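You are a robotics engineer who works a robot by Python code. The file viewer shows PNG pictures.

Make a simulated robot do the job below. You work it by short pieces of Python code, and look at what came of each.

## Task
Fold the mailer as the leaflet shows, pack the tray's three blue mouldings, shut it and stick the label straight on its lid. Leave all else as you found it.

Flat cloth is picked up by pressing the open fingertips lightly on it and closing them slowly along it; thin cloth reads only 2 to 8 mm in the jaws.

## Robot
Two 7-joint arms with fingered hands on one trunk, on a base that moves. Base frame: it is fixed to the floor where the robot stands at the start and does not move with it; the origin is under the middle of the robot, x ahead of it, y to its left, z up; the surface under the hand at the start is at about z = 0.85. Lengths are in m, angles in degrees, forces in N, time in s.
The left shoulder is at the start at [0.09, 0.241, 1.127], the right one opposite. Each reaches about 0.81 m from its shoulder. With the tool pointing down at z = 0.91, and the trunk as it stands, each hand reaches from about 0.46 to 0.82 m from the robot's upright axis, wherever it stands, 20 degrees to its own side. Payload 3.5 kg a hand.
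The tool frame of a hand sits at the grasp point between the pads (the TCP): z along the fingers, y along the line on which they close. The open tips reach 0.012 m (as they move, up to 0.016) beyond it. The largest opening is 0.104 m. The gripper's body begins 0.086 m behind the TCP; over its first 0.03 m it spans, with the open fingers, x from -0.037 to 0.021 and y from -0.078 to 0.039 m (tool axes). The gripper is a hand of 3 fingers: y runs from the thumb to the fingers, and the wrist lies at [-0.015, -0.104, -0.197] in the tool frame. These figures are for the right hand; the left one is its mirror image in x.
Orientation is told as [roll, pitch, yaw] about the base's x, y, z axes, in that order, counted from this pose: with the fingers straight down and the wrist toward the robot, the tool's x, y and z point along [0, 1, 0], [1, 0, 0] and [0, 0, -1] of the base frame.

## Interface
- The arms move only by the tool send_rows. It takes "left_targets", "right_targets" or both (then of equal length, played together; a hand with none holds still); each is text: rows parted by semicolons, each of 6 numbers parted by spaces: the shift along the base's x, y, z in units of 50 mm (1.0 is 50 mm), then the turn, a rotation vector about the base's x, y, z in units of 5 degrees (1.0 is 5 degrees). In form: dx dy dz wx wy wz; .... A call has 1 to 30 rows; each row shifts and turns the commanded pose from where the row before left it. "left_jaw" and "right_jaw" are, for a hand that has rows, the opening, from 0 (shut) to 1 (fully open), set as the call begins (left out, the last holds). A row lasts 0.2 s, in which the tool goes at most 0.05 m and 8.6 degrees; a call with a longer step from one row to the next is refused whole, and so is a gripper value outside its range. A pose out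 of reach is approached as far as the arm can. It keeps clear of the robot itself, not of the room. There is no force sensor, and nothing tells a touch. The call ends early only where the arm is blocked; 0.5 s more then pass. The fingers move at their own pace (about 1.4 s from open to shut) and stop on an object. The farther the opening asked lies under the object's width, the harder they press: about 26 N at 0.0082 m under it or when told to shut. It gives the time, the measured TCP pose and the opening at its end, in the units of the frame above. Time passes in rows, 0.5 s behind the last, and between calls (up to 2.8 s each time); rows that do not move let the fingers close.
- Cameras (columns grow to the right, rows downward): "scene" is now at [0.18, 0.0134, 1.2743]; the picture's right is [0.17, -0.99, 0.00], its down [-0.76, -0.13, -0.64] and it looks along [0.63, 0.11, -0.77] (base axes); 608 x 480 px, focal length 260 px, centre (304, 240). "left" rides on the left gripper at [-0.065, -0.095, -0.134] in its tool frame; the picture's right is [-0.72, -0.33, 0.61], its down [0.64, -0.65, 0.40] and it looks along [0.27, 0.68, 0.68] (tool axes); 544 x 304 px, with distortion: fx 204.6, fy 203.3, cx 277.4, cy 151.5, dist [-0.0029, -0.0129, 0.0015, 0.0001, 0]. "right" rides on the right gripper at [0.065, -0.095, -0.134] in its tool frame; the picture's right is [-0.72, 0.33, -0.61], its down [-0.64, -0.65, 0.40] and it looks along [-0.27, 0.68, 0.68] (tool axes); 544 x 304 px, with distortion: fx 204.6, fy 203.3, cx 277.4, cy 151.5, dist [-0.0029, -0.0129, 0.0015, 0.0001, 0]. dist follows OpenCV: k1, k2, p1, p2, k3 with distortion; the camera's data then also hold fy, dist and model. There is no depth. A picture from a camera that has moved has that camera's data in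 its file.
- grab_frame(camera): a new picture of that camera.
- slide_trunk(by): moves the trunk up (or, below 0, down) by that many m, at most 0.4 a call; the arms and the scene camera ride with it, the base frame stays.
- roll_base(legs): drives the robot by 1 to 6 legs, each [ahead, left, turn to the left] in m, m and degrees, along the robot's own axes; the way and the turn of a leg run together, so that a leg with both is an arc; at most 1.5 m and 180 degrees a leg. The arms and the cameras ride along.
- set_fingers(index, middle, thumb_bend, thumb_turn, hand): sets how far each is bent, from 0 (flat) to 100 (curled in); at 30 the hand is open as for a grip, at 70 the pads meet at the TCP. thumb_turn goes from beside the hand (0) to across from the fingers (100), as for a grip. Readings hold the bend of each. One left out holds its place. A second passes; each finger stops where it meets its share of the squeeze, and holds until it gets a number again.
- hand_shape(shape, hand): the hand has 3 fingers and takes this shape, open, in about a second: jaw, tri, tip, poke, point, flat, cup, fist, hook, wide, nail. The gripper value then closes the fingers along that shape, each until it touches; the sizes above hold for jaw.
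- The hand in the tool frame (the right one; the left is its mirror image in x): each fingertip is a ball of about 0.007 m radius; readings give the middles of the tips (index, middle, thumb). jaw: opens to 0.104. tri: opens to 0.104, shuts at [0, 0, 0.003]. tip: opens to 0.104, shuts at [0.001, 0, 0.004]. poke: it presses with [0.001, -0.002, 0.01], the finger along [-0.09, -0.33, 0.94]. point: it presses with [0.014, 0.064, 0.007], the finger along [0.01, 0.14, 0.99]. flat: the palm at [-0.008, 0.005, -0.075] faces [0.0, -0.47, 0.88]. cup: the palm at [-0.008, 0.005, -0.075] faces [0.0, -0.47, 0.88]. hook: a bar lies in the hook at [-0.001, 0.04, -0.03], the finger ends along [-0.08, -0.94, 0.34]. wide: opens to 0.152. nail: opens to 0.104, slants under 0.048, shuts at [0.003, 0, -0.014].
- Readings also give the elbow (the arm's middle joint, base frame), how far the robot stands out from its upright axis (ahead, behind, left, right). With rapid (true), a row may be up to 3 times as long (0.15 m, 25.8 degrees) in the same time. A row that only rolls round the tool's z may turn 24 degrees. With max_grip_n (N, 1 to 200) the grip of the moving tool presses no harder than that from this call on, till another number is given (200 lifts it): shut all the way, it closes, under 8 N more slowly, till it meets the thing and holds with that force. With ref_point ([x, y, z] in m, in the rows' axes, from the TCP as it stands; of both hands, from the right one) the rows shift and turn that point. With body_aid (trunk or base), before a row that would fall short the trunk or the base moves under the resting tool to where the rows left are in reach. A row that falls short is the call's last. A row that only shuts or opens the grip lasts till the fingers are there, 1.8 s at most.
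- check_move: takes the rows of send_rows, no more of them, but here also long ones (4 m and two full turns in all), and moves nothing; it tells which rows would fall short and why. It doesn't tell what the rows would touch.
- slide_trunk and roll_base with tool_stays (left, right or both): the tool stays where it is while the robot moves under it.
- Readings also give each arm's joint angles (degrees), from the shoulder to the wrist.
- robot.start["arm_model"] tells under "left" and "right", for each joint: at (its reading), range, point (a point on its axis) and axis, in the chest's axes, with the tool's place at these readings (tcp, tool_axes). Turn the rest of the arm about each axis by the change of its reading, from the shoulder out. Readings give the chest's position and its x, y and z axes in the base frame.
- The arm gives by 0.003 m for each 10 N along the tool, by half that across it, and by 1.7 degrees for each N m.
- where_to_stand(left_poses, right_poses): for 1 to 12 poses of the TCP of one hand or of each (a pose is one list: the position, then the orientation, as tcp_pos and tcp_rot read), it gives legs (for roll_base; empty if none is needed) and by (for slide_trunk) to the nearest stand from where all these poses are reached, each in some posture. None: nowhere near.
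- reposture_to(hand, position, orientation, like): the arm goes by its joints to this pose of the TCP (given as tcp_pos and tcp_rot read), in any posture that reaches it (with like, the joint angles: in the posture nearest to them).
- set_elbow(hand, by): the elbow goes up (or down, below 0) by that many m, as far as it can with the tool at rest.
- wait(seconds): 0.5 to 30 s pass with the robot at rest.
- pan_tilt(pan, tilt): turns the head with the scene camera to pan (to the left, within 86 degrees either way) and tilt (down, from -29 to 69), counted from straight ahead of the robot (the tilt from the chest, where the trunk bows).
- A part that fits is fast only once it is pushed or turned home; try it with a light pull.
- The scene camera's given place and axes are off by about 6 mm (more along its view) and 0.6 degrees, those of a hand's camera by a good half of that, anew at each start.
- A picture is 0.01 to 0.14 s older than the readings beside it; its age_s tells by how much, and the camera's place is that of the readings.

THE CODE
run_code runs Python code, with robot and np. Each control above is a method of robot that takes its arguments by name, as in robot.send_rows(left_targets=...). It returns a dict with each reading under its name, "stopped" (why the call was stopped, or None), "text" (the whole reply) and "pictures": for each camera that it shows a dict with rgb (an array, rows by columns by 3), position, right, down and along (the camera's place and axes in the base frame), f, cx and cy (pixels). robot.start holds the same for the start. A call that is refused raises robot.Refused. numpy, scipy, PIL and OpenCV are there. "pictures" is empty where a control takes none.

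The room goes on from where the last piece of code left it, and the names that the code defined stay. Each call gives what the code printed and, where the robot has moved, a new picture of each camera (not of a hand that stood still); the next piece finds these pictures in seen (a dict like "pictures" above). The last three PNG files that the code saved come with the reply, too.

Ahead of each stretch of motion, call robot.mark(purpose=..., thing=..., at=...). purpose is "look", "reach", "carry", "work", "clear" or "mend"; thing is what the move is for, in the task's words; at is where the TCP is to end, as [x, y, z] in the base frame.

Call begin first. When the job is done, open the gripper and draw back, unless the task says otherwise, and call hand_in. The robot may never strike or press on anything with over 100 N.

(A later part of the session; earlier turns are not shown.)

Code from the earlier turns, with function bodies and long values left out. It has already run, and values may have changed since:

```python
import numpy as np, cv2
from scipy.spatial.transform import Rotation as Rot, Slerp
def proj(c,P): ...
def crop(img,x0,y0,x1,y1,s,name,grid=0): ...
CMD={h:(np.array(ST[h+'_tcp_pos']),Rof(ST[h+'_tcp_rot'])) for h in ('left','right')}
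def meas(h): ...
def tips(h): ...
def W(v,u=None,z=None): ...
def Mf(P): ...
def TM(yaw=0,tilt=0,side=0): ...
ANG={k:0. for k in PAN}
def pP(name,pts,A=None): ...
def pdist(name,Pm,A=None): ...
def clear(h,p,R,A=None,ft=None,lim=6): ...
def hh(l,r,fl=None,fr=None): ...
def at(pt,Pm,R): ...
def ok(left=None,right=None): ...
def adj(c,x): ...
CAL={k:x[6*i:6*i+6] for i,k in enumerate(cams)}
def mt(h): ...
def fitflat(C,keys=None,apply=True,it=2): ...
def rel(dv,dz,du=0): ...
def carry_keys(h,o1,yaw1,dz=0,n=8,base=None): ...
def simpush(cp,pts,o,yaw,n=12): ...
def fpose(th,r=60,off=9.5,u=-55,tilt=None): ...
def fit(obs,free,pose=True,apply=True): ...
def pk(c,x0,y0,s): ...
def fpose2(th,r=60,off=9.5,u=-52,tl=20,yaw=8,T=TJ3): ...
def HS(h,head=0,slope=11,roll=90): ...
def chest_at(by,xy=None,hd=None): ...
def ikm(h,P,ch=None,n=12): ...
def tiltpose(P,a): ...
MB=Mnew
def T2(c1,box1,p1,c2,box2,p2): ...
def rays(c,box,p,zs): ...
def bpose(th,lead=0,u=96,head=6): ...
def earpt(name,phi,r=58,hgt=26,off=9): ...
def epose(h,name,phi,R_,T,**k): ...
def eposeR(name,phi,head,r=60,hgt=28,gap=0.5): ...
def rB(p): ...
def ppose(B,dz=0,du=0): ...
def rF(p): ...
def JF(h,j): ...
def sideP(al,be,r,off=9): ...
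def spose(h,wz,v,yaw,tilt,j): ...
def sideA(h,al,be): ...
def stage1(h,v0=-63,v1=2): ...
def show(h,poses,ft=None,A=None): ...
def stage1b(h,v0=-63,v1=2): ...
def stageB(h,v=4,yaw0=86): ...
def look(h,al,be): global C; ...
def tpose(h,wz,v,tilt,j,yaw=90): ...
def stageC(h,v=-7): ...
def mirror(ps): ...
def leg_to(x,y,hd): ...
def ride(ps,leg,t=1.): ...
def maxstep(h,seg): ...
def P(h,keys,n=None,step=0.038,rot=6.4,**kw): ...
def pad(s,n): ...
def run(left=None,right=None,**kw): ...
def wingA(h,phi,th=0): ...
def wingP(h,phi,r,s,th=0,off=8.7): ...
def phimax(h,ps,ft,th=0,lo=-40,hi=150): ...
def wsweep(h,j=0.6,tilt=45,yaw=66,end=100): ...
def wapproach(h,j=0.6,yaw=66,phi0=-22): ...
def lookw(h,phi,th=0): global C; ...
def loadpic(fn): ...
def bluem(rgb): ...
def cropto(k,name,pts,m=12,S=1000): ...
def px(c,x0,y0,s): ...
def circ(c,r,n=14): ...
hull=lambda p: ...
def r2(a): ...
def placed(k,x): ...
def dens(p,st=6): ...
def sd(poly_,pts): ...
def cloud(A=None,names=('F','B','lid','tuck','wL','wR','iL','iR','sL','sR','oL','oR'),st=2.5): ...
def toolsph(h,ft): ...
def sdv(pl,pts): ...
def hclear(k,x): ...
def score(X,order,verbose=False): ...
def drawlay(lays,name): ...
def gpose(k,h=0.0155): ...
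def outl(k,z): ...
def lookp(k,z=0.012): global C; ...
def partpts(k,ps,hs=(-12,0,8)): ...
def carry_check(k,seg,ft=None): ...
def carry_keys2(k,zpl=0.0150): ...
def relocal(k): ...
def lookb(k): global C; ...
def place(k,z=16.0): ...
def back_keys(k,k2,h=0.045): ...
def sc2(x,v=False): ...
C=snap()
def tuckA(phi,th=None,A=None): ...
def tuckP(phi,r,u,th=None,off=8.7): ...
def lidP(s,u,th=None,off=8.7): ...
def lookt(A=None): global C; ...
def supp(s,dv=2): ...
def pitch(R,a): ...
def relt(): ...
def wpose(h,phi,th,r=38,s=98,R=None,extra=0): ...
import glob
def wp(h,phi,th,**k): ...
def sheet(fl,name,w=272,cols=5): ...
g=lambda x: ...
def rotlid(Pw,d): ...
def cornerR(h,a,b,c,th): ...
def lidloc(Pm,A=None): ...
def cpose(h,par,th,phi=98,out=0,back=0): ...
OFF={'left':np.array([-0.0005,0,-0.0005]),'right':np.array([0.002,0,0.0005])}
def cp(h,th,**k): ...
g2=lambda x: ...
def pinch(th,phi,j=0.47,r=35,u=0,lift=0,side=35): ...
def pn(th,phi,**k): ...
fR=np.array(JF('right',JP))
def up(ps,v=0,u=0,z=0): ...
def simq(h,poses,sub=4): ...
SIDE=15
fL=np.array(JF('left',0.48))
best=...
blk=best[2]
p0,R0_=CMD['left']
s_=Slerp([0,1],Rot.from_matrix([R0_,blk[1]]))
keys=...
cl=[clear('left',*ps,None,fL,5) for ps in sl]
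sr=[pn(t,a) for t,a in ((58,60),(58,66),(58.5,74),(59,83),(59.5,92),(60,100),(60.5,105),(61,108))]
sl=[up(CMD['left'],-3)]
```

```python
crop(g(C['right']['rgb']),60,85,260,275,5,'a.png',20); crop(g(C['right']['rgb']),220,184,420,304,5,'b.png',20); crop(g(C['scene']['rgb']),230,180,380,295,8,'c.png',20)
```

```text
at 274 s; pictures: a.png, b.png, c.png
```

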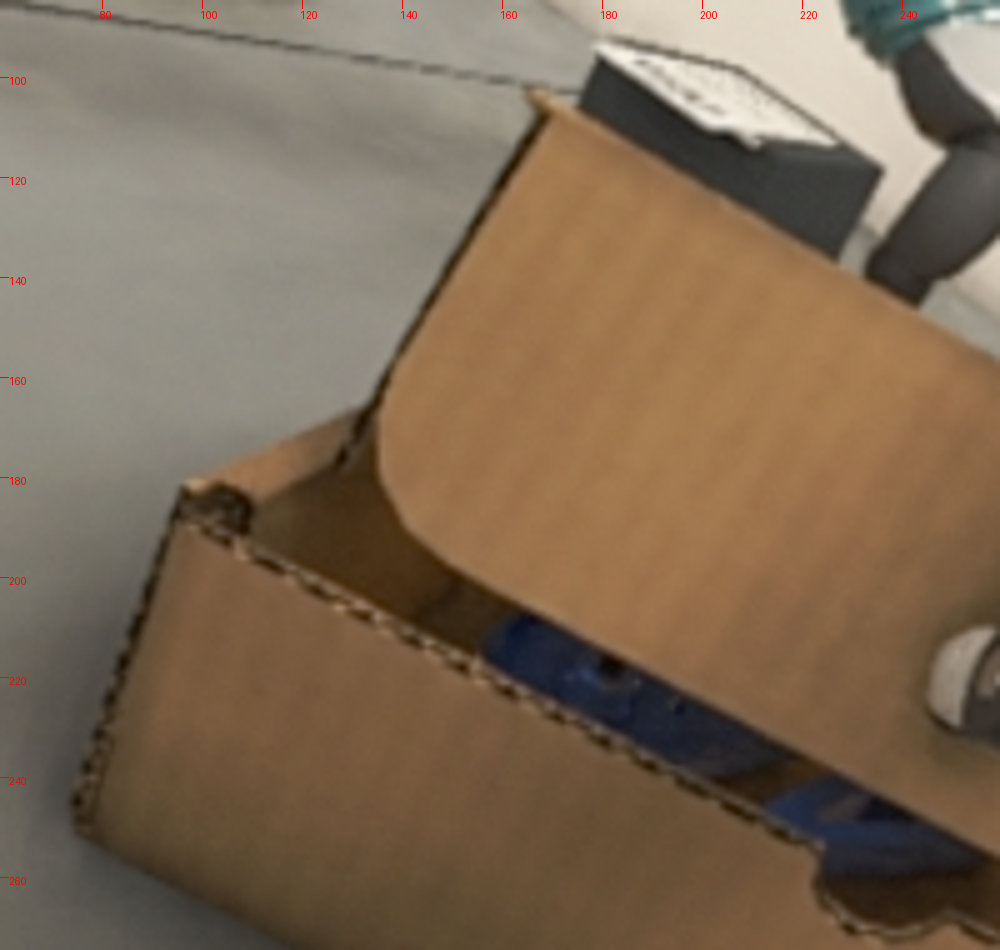

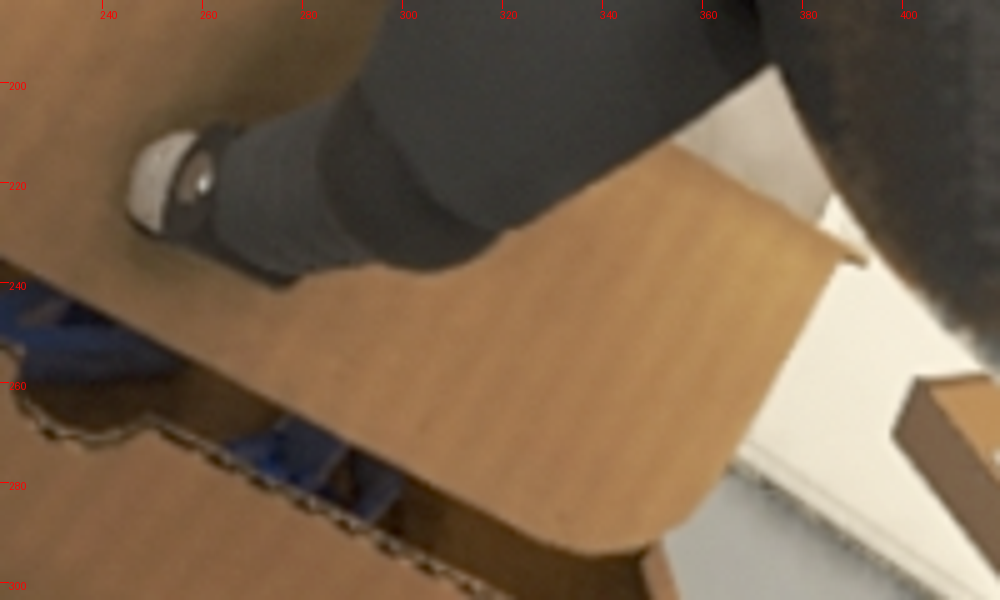

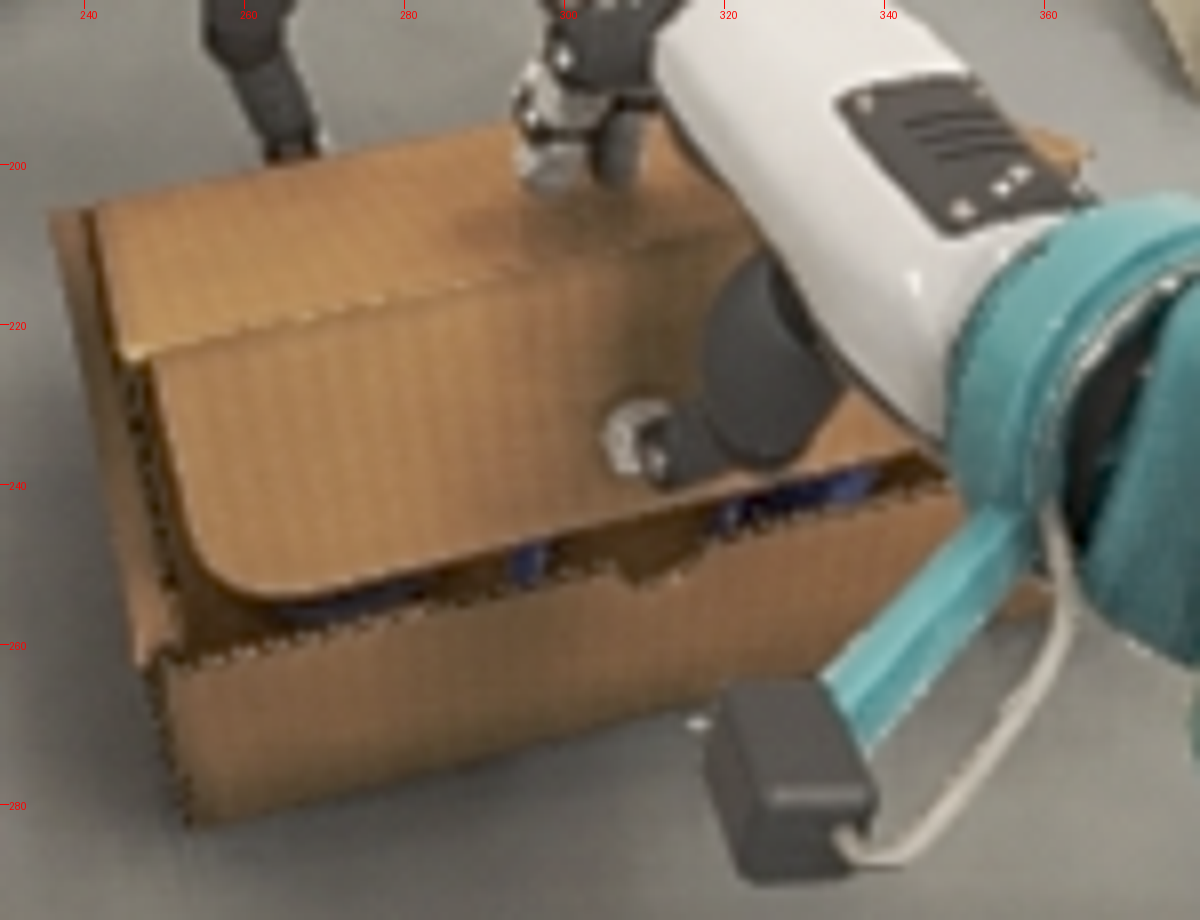

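```python
ra=pk(C['right'],60,85,5); rb=pk(C['right'],220,184,5); s=pk(C['scene'],230,180,8); l=pk(C['left'],0,0,2)
To=((367,-80,0),(367,80,0)); Ft=((-150,-100),(-150,100)); Fb=((-78.5,-100,0),(-78.5,100,0)); Lo=((302,-100,0),(302,100,0)); Bo=((152,-100,0),(152,100,0))
obs=[ra('tuck',To,540,615),ra('tuck',To,990,843),rb('tuck',To,200,365),rb('tuck',To,480,515),
 ra('F',Ft,240,548),ra('F',Ft,800,842),rb('F',Ft,180,437),rb('F',Ft,490,590),ra('base',Fb,100,843),ra('base',Fb,280,940),
 ra('lid',(301,107),531,92),rb('lid',(301,-107),866,263),ra('lid',Lo,700,180),rb('lid',Lo,700,157),ra('base',(-78,118,0),80,830),
 s('tuck',To,340,590),s('tuck',To,880,460),s('F',Ft,200,660),s('F',Ft,900,493),s('base',Fb,250,816),s('base',Fb,650,715),s('lid',(301,107),123,360),s('lid',(301,-107),1090,155),s('base',(-78,116,0),188,828),
 l('lid',Bo,531,240),l('lid',Bo,636,600)]
fit(obs,['lid','tuck','F','B'])
def cross(phi):
    for t in np.arange(55,80,0.1):
        q=pP('tuck',[(367,0,0)],tuckA(phi,t))[0]; f=pP('F',[(-150,0,3)])[0]
        if q[2]<f[2]: return round(t,1),np.round(q,1),np.round(f,1)
print(pP('tuck',[(367,0,0)]),cross(ANG['tuck']),cross(104))
print(np.round(Mf(tips('left')),1),np.round(lidloc(Mf(tips('right'))),1),clear('right',*meas('right'),None,None,10),clear('left',*meas('left'),None,None,10))
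```

```text
shift [ 6.6 -0.5] dyaw 0.34 {'lid': np.float64(59.5), 'tuck': np.float64(99.4), 'F': np.float64(85.0), 'B': np.float64(91.9)} res [-0.1  1.6 -0.1 -0.4 -0.7 -0.4  0.1  1.   0.1 -0.1  0.5  0.9 -1.4 -0.5  0.2 -0.2 -0.3 -0.1 -0.5  0.   0.2  0.3 -0.2 -0.1  0.1 -0.9 -0.7 -0.1  1.5 -0.3  1.2
  0.6]
[[-80.2743   0.      85.338 ]] (np.float64(63.7), array([-80.6,   0. ,  74.1]), array([-81.9,   0. ,  74.4])) (np.float64(63.2), array([-75.4,   0. ,  74.1]), array([-81.9,   0. ,  74.4]))
[[ 78.2 -24.8  65.7]
 [ 94.8 -23.5  61.5]
 [ 79.6  40.1  55.5]] [[119.1   5.7 -11.5]
 [116.9 -10.   -9.6]
 [149.9   0.8  45.1]] {'lid': ('middletip', 1.1), 'tuck': ('thumbtip', -1.8)} {'B': ('indextip', -5.2), 'lid': ('index', -1.9)}
at 274 s; pictures: none, as the robot has not moved
```

```python
OFF['right']=np.array([0.0018,0.0006,0.0])
sr=[pn(t,a,r=45) for t,a in ((60,106),(60.5,109),(61.5,110),(62.5,110))]
print([np.round(Mf(ps[0])-Mf(CMD['right'][0]),1) for ps in sr])
robot.mark(purpose='work',thing='tuck flap of the mailer lid (into the front wall)',at=[float(x) for x in sr[-1][0]])
r=run(None,sr)
ANG.update(lid=62,tuck=106)
lookt(ANG)
```

```text
[array([-0.5, -0.4, -3.9]), array([ 1.5, -0.4, -6.1]), array([ 1.5, -0.4, -8.6]), array([  0.8,  -0.4, -10.8])]
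right t 274.9 pos [0.5335 0.0445 0.9684] rpy [14.9, -38.3, 17.2] err mm [-4.1  1.1 -0. ] deg [-0.1 -0.   0. ] gap 0.0473 bend [52.0, 52.0, 51.0, 100.0] q [62.4, 37.3, -75.4, 130.4, -6.1, -61.8, 81.2]
L [[79.0, -25.0, 66.0], [95.0, -23.0, 62.0], [79.0, 39.0, 55.0]] R [[-27.0, 8.0, 135.0], [-25.0, -8.0, 133.0], [-75.0, 2.0, 97.0]]
at 275 s; pictures: scene, right, a.png, b.png, c.png
```

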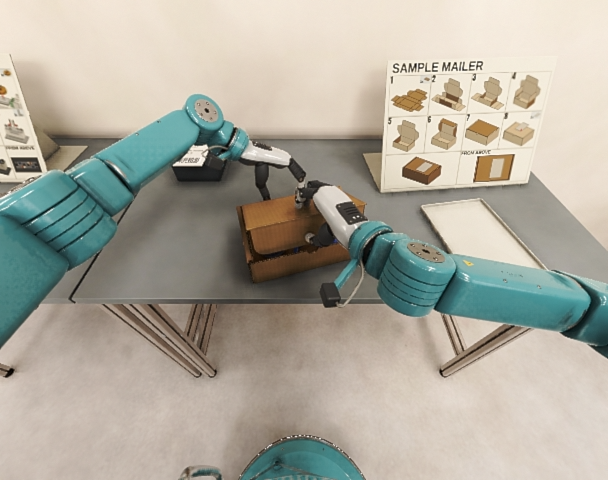

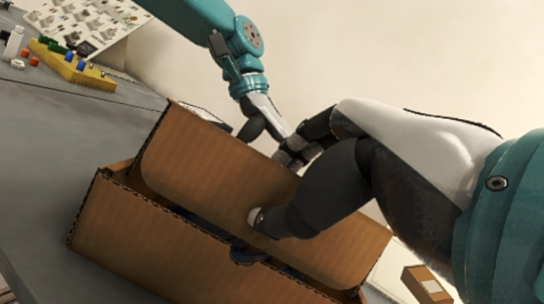

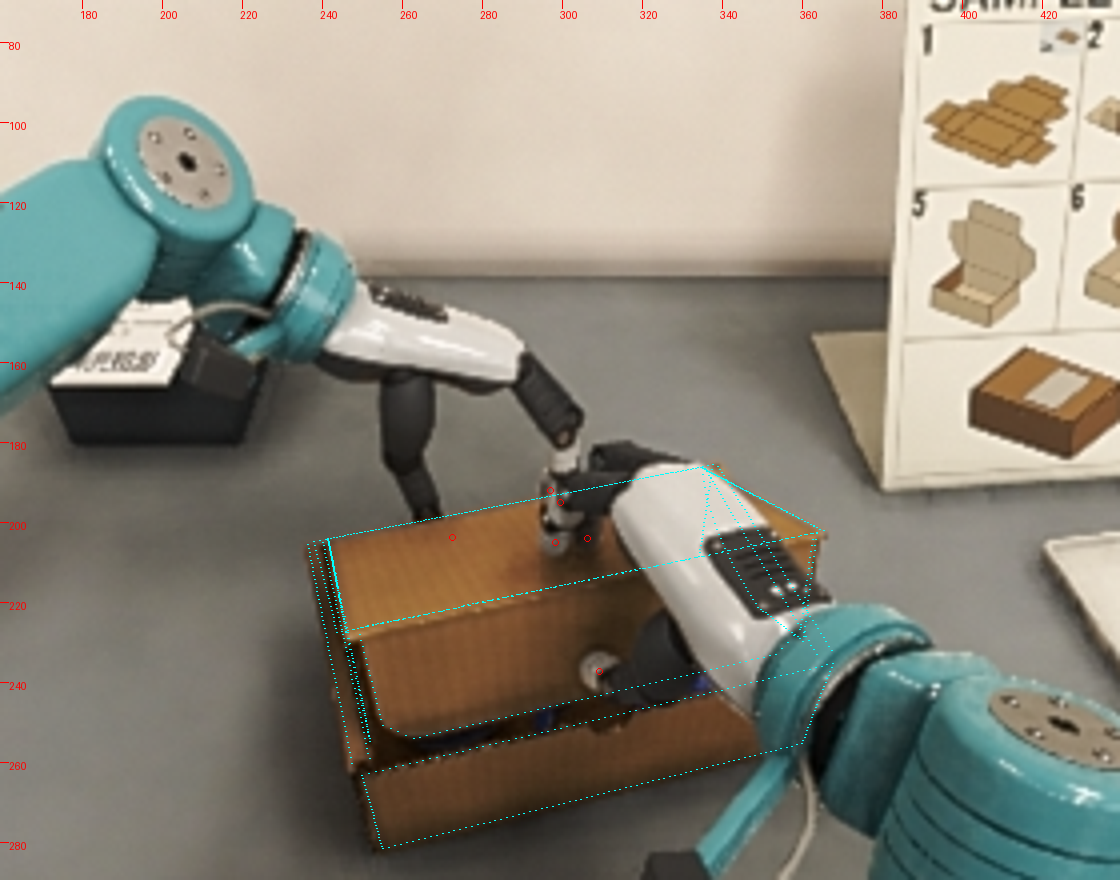

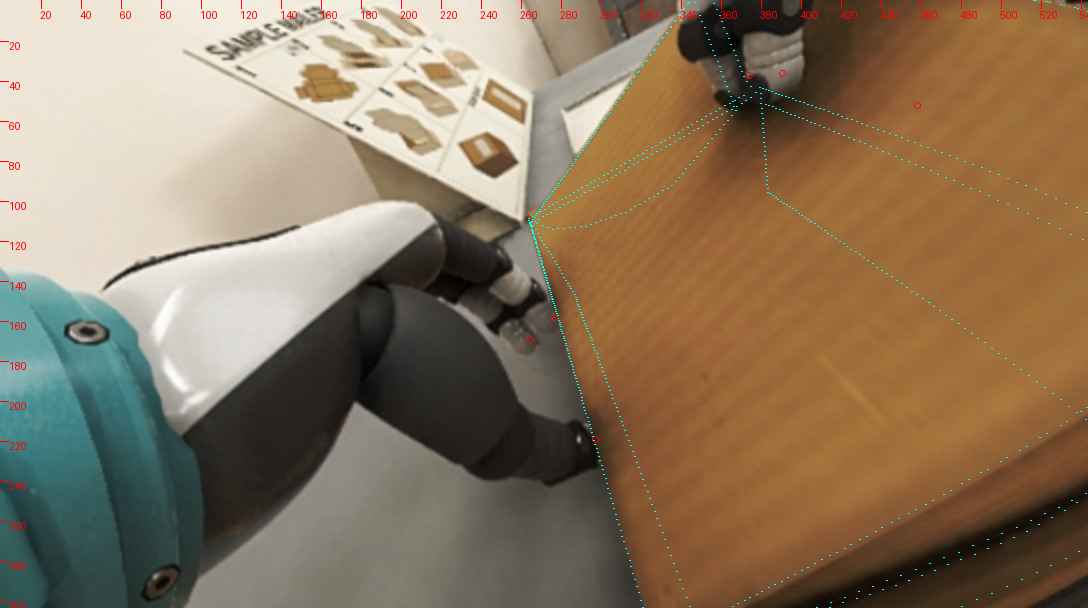

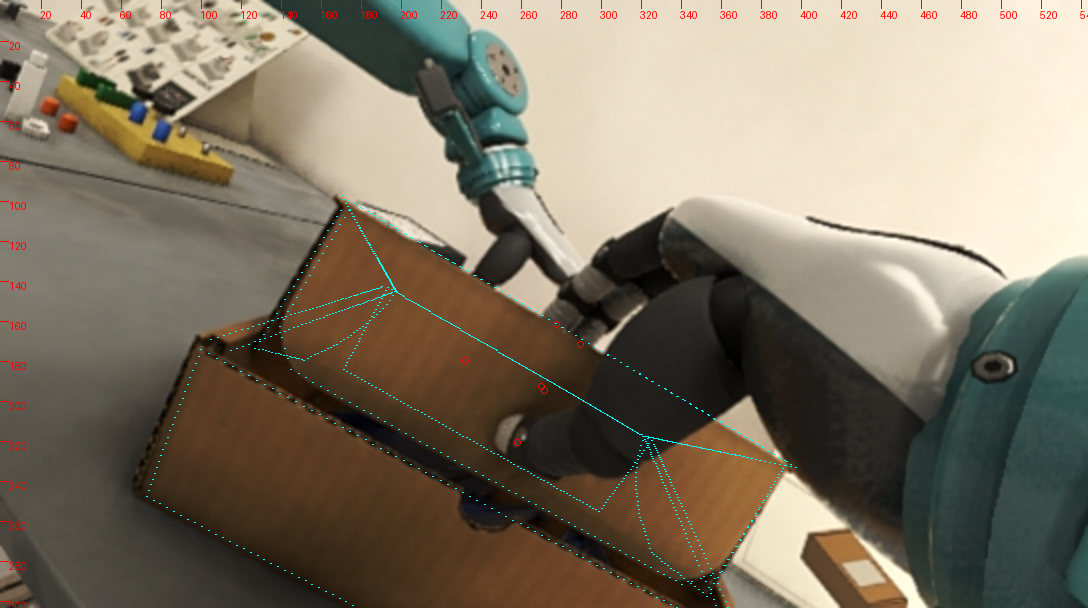

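```python
def fp(th,s,tilt,u=-10.5,off=8.5):
    A=dict(ANG); A['lid']=th; R=pitch(TM(0,0,SIDE),tilt)
    p,R=at(fR[1],pP('lid',[(151+s,u,1.5-off)],A)[0],R); return (p+OFF['right'],R)
d1=[(65,109,45),(67.5,107,43.5),(69.5,105,41.5)]
sr=[pn(t,a,r=rr) for t,a,rr in d1]
for ps,(t,a,rr) in zip(sr,d1):
    A=tuckA(a-4,t); show('right',[ps],fR,A); print('     ',np.round(lidloc(Mf(ps[0]+fR@ps[1].T),A)).tolist(), np.round(pP('tuck',[(367,0,0)],A)))
d2=[(71,114,34),(73,115,26.5),(76,116,19),(80,117,13),(84,118,10),(87,118,9),(88.5,118,9)]
s2=[fp(*x) for x in d2]
for ps,x in zip(s2,d2):
    t=x[0]; ph=min(np.arange(80,110,0.5),key=lambda a:abs(pdist('F',pP('tuck',[(367,0,1.5)],tuckA(a,t)),ANG)[0]-1.5)+0.001*abs(a-95))
    show('right',[ps],fR,tuckA(ph,t))
print(maxstep('right',sr+s2))
```

```text
[0.535 0.043 0.963] [ 15. -41.  17.] tips [[-27, 6, 131], [-24, -10, 128], [-74, 0, 90]] {'lid': ('middletip', 0.7), 'tuck': ('thumbtip', -5.1)}
      [[116.0, 6.0, -11.0], [112.0, -10.0, -9.0], [142.0, 0.0, 45.0]] [[-74.   0.  69.]]
[0.533 0.042 0.959] [ 15. -41.  17.] tips [[-29, 6, 127], [-27, -10, 123], [-76, 0, 85]] {'F': ('thumbtip', 5.2), 'lid': ('middletip', 0.7), 'tuck': ('thumbtip', -5.0)}
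      [[115.0, 6.0, -11.0], [112.0, -10.0, -9.0], [144.0, 0.0, 44.0]] [[-76.   0.  63.]]
[0.532 0.042 0.955] [ 15. -40.  17.] tips [[-30, 6, 123], [-28, -10, 119], [-77, 0, 82]] {'F': ('thumbtip', 1.9), 'lid': ('middletip', 0.6), 'tuck': ('thumbtip', -4.9)}
      [[115.0, 6.0, -11.0], [111.0, -10.0, -9.0], [146.0, 0.0, 42.0]] [[-78.   0.  58.]]
[0.528 0.04  0.956] [ 15. -34.  17.] tips [[-32, 6, 121], [-30, -10, 117], [-83, 0, 86]] {'F': ('thumbtip', 4.0), 'lid': ('middletip', 0.6), 'tuck': ('thumbtip', 0.3)}
[0.525 0.039 0.956] [ 15. -26.  17.] tips [[-34, 6, 118], [-32, -10, 114], [-89, 0, 89]] {'lid': ('middletip', 0.5), 'tuck': ('thumbtip', 4.4)}
[0.522 0.038 0.955] [ 15. -19.  17.] tips [[-37, 6, 112], [-35, -10, 108], [-95, 0, 92]] {'lid': ('middletip', 0.4)}
[0.518 0.037 0.95 ] [ 15. -13.  17.] tips [[-39, 6, 105], [-38, -10, 100], [-99, 0, 90]] {'lid': ('middletip', 0.3)}
[0.516 0.037 0.944] [ 15. -10.  17.] tips [[-41, 6, 97], [-41, -10, 92], [-102, 0, 85]] {'lid': ('middletip', 0.1)}
[0.515 0.036 0.938] [15. -9. 17.] tips [[-42, 6, 91], [-41, -10, 86], [-103, 0, 80]] {'lid': ('middletip', 0.0)}
[0.515 0.036 0.935] [15. -9. 17.] tips [[-42, 6, 88], [-42, -10, 83], [-103, 0, 77]] {'lid': ('middletip', -0.0)}
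(np.float64(0.0068), np.float64(7.5))
at 275 s; pictures: none, as the robot has not moved
```

```python
robot.mark(purpose='work',thing='mailer lid (tuck in, shut)',at=[float(x) for x in s2[2][0]])
r=run(None,sr+s2[:3])
ANG.update(lid=76,tuck=97)
lookt(ANG)
```

```text
right t 276.6 pos [0.5207 0.0389 0.9541] rpy [15.0, -19.2, 17.2] err mm [-0.8  0.6 -0.8] deg [ 0.1 -0.2  0.1] gap 0.0479 bend [52.0, 51.0, 51.0, 100.0] q [71.4, 35.5, -73.7, 128.7, 22.8, -70.7, 76.3]
L [[76.0, -25.0, 66.0], [93.0, -23.0, 61.0], [76.0, 41.0, 56.0]] R [[-36.0, 6.0, 111.0], [-34.0, -9.0, 108.0], [-95.0, 1.0, 90.0]]
at 277 s; pictures: scene, right, a.png, b.png, c.png
```

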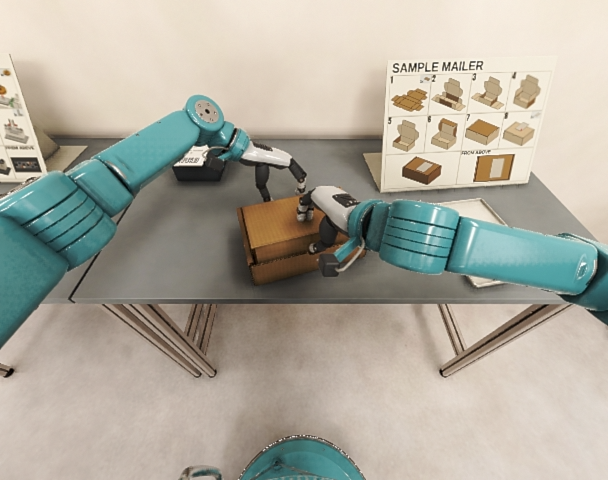

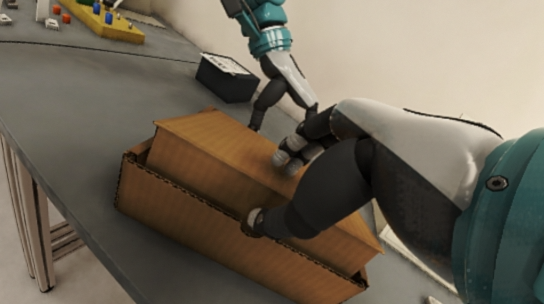

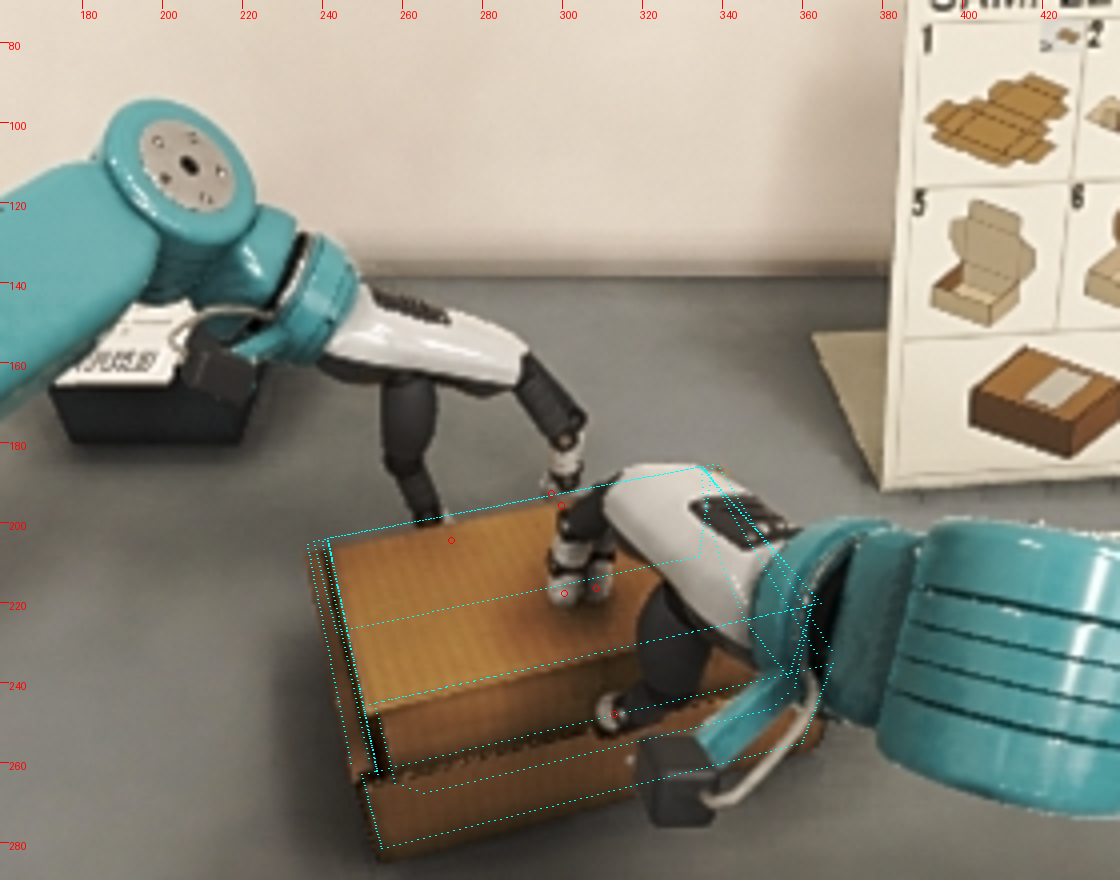

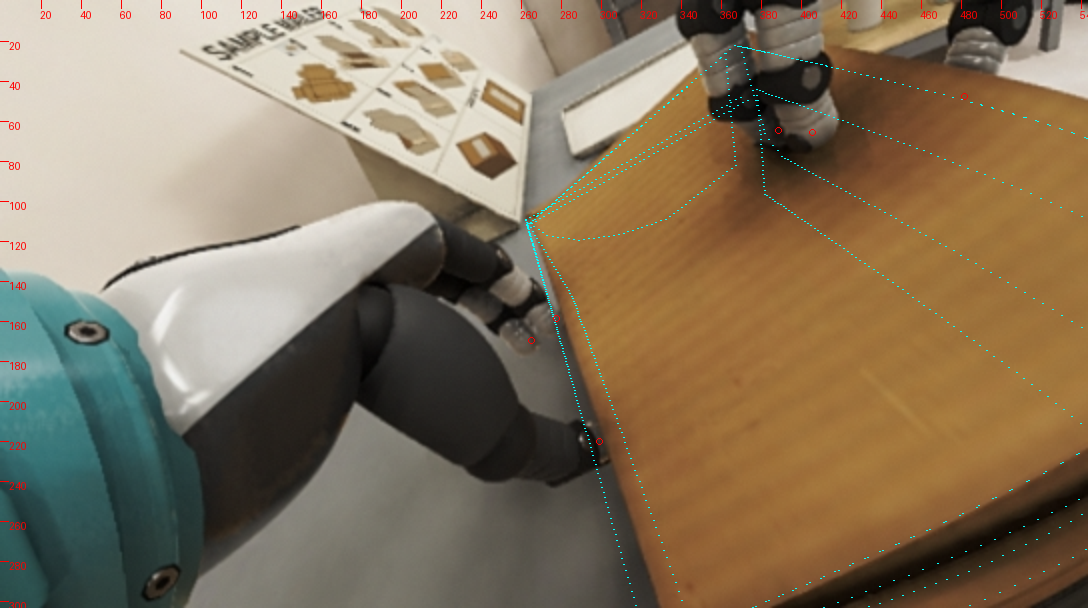

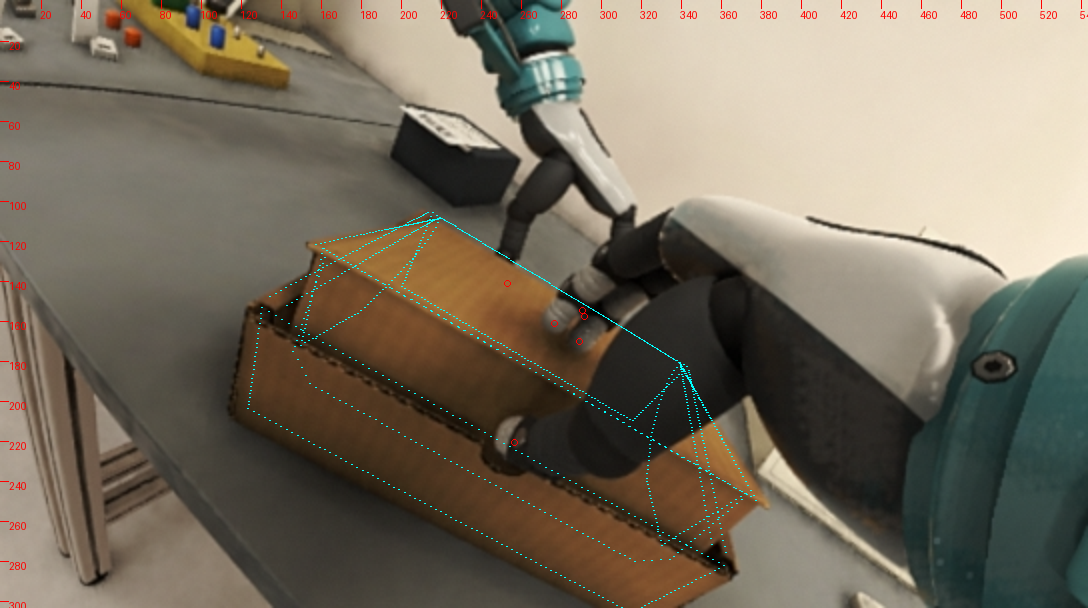

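```python
OFF['right']=np.array([0.0,0.0,0.0])
s3=[fp(*x) for x in [(79.5,117,13),(83,118,10),(86,118.5,9),(88,119,9),(89,119,9)]]
robot.mark(purpose='work',thing='mailer lid (press shut)',at=[float(x) for x in s3[-1][0]])
r=run(None,s3)
MB['o']=W(-4,0,0); ANG.update(lid=89,tuck=89,B=90.5)
lookt(ANG)
```

```text
right t 278.1 pos [0.5105 0.0347 0.9336] rpy [15.1, -9.2, 17.3] err mm [-1.9 -0.8 -0.7] deg [ 0.2 -0.2  0.2] gap 0.0467 bend [52.0, 54.0, 51.0, 100.0] q [73.9, 34.2, -74.3, 124.7, 34.4, -72.3, 74.5]
L [[81.0, -24.0, 65.0], [98.0, -23.0, 61.0], [82.0, 40.0, 55.0]] R [[-42.0, 6.0, 85.0], [-44.0, -10.0, 82.0], [-104.0, -0.0, 75.0]]
at 278 s; pictures: scene, right, a.png, b.png, c.png
```

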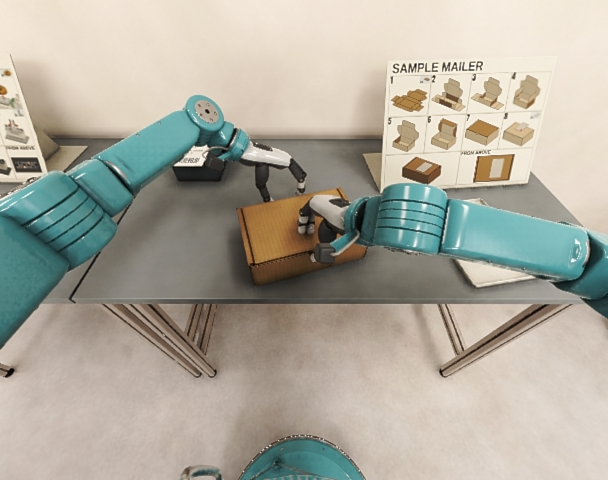

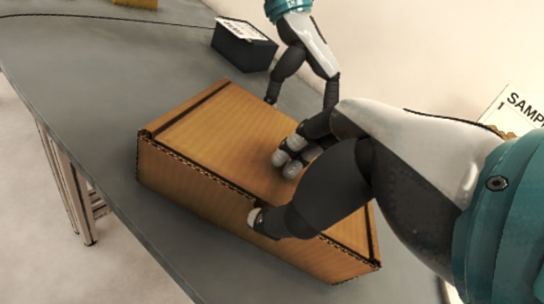

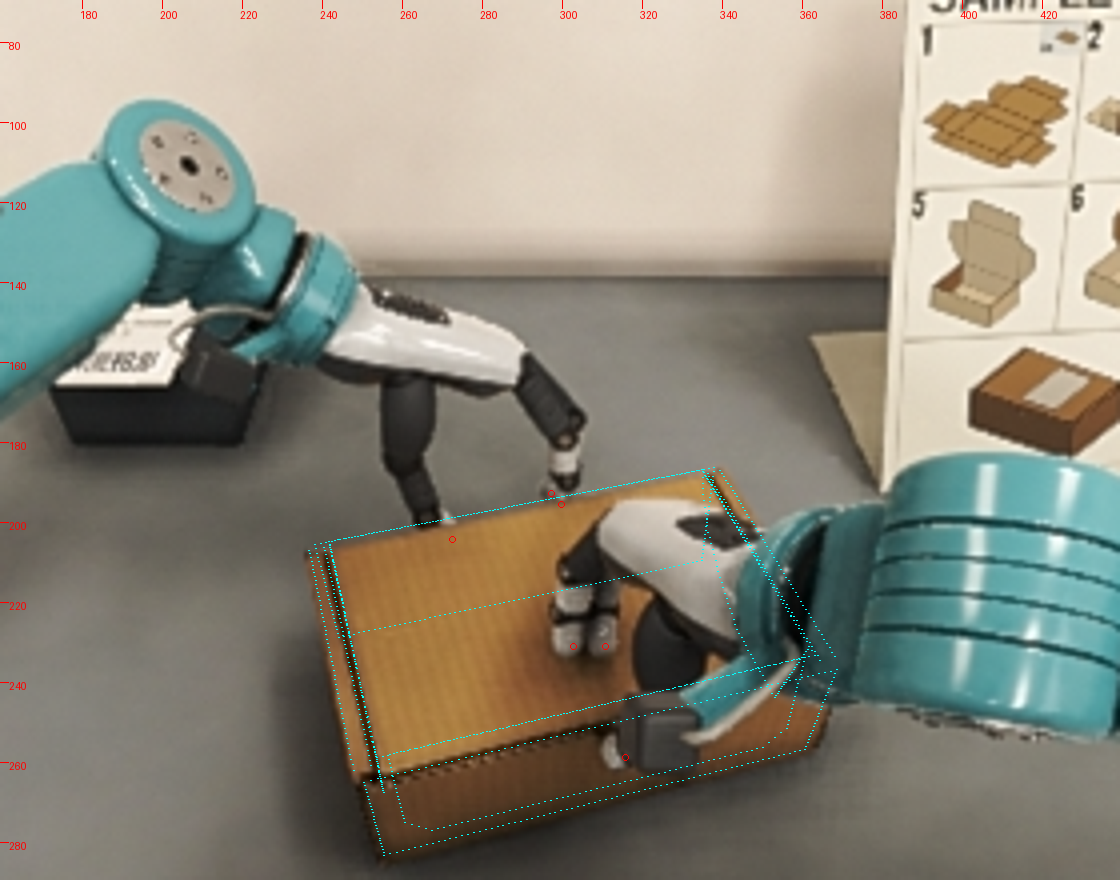

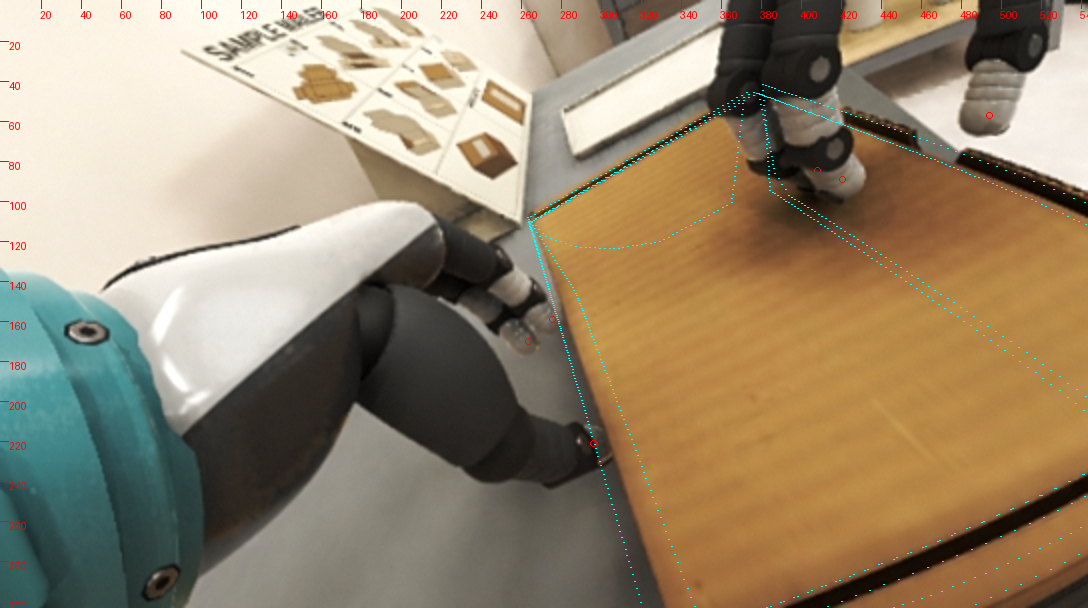

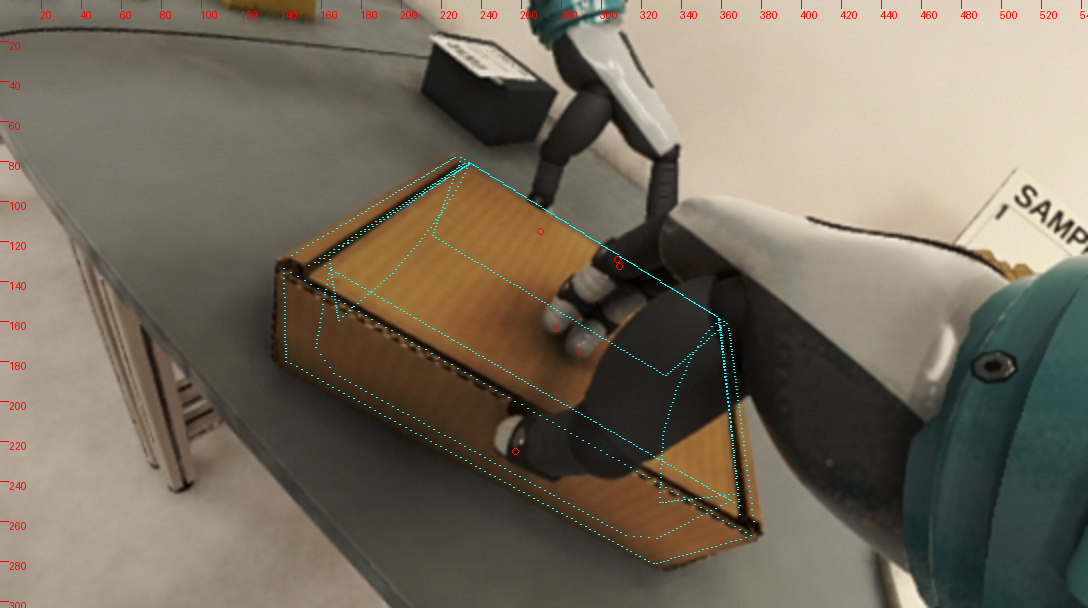

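```python
crop(g(C['right']['rgb']),120,60,400,300,4,'a.png',20)
# best earlier views of the dispenser
def visible(f):
    try: c=loadpic(f)
    except Exception as e: return None
    Pw=np.array([0.80,0.35,0.92]); uv=proj(c,Pw); H,Wd=c['rgb'].shape[:2]
    if 30<uv[0]<Wd-30 and 25<uv[1]<H-25:
        patch=c['rgb'][int(uv[1])-2:int(uv[1])+3,int(uv[0])-2:int(uv[0])+3].reshape(-1,3).mean(0)
        return round(float(np.linalg.norm(Pw-c['position'])),3),np.round(uv).tolist(),np.round(patch).tolist(),np.round(c['position'],2).tolist()
fs=sorted(glob.glob('pics/*_*.png'))
vv=[(visible(f),f) for f in fs if 'scene' not in f]; vv=[x for x in vv if x[0] and min(x[0][2])>140]; vv.sort(key=lambda x:x[0][0])
for x in vv[:25]: print(x)
```

```text
((0.311, [147.0, 143.0], [204.0, 195.0, 182.0], [0.55, 0.18, 1.0]), 'pics/073_left.png')
((0.312, [146.0, 143.0], [194.0, 187.0, 174.0], [0.55, 0.18, 1.0]), 'pics/075_left.png')
((0.313, [146.0, 142.0], [192.0, 184.0, 173.0], [0.55, 0.18, 1.01]), 'pics/078_left.png')
((0.399, [269.0, 96.0], [176.0, 170.0, 162.0], [0.46, 0.39, 1.13]), 'pics/024_left.png')
((0.399, [269.0, 96.0], [173.0, 168.0, 160.0], [0.46, 0.39, 1.13]), 'pics/026_left.png')
((0.453, [293.0, 37.0], [199.0, 188.0, 171.0], [0.45, 0.1, 1.08]), 'pics/476_right.png')
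((0.453, [293.0, 37.0], [181.0, 172.0, 156.0], [0.45, 0.1, 1.08]), 'pics/477_right.png')
((0.455, [296.0, 40.0], [178.0, 168.0, 151.0], [0.45, 0.11, 1.08]), 'pics/484_right.png')
((0.455, [296.0, 40.0], [181.0, 170.0, 154.0], [0.45, 0.11, 1.08]), 'pics/485_right.png')
((0.507, [238.0, 89.0], [204.0, 198.0, 187.0], [0.35, 0.25, 1.13]), 'pics/000_left.png')
((0.507, [238.0, 89.0], [213.0, 207.0, 197.0], [0.35, 0.25, 1.13]), 'pics/001_left.png')
((0.507, [238.0, 89.0], [204.0, 197.0, 188.0], [0.35, 0.25, 1.13]), 'pics/006_left.png')
((0.507, [238.0, 89.0], [187.0, 181.0, 171.0], [0.35, 0.25, 1.13]), 'pics/018_left.png')
((0.507, [238.0, 89.0], [201.0, 195.0, 185.0], [0.35, 0.25, 1.13]), 'pics/020_left.png')
((0.541, [233.0, 30.0], [179.0, 169.0, 153.0], [0.39, 0.03, 1.06]), 'pics/626_right.png')
((0.541, [233.0, 30.0], [203.0, 193.0, 174.0], [0.39, 0.03, 1.06]), 'pics/627_right.png')
((0.551, [217.0, 64.0], [171.0, 163.0, 149.0], [0.38, 0.03, 1.06]), 'pics/620_right.png')
((0.552, [195.0, 104.0], [176.0, 168.0, 153.0], [0.37, 0.03, 1.05]), 'pics/608_right.png')
((0.552, [195.0, 104.0], [182.0, 173.0, 158.0], [0.37, 0.03, 1.05]), 'pics/609_right.png')
((0.558, [217.0, 66.0], [173.0, 163.0, 146.0], [0.39, 0.03, 1.13]), 'pics/595_right.png')
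((0.558, [217.0, 66.0], [168.0, 159.0, 142.0], [0.39, 0.03, 1.13]), 'pics/597_right.png')
((0.559, [217.0, 66.0], [176.0, 165.0, 148.0], [0.39, 0.03, 1.13]), 'pics/602_right.png')
((0.559, [217.0, 66.0], [186.0, 176.0, 157.0], [0.39, 0.03, 1.13]), 'pics/603_right.png')
((0.628, [418.0, 143.0], [183.0, 177.0, 163.0], [0.42, -0.14, 1.02]), 'pics/277_right.png')
((0.628, [418.0, 143.0], [183.0, 177.0, 164.0], [0.42, -0.14, 1.02]), 'pics/278_right.png')
at 278 s; pictures: a.png
```

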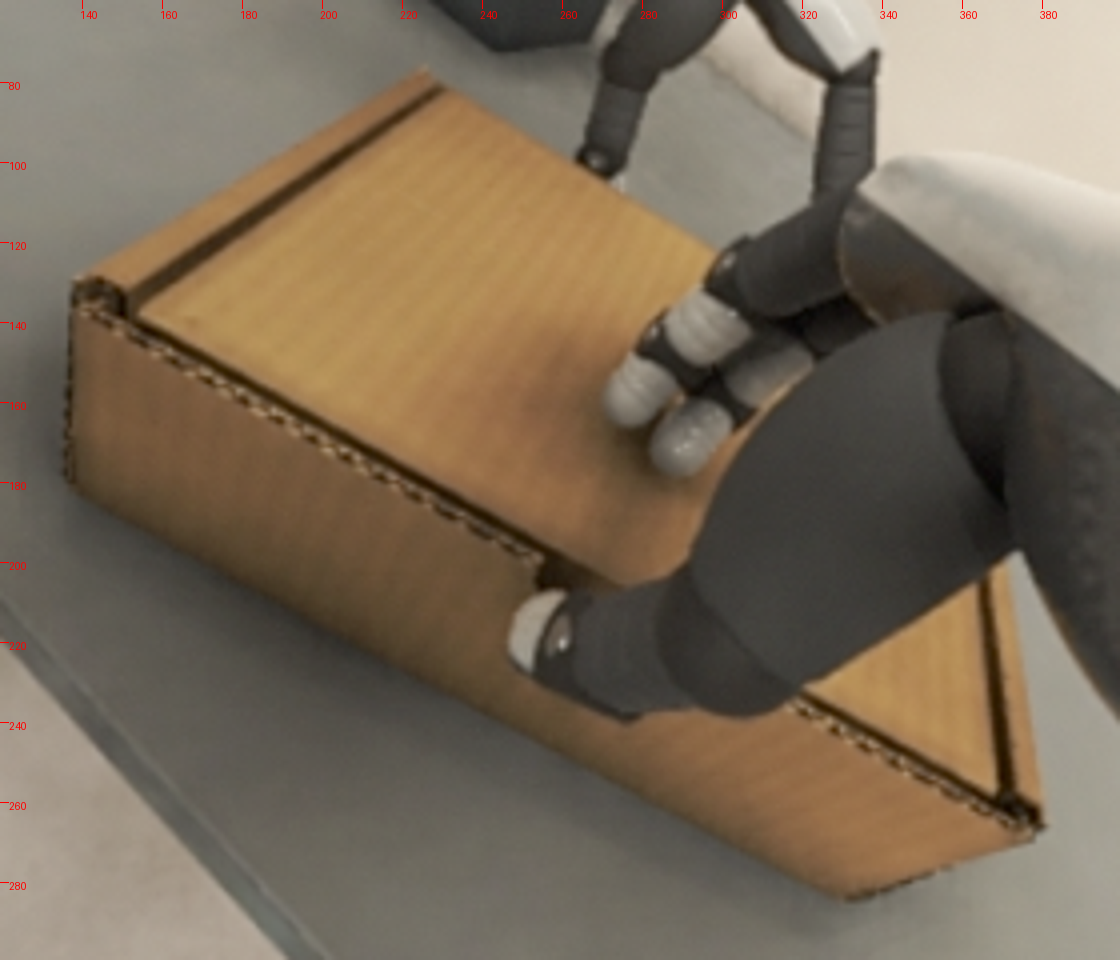

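```python
c1=adj(loadpic('pics/073_left.png'),CAL['left']); c2=adj(loadpic('pics/024_left.png'),CAL['left']); c3=adj(loadpic('pics/477_right.png'),CAL['right'])
crop(g(c1['rgb']),90,80,230,210,7,'a.png',20); crop(g(c2['rgb']),220,45,340,145,9,'b.png',20)
print([f for f in fs if 'scene' in f and 575<int(f[5:8])<596])
c4=adj(loadpic([f for f in fs if 'scene' in f and 575<int(f[5:8])<590][-1]),CAL['scene']); crop(g(c4['rgb']),160,128,236,188,14,'c.png',10)
```

```text
['pics/576_scene.png', 'pics/579_scene.png', 'pics/582_scene.png', 'pics/585_scene.png', 'pics/587_scene.png', 'pics/589_scene.png', 'pics/592_scene.png', 'pics/595_scene.png']
at 278 s; pictures: a.png, b.png, c.png
```

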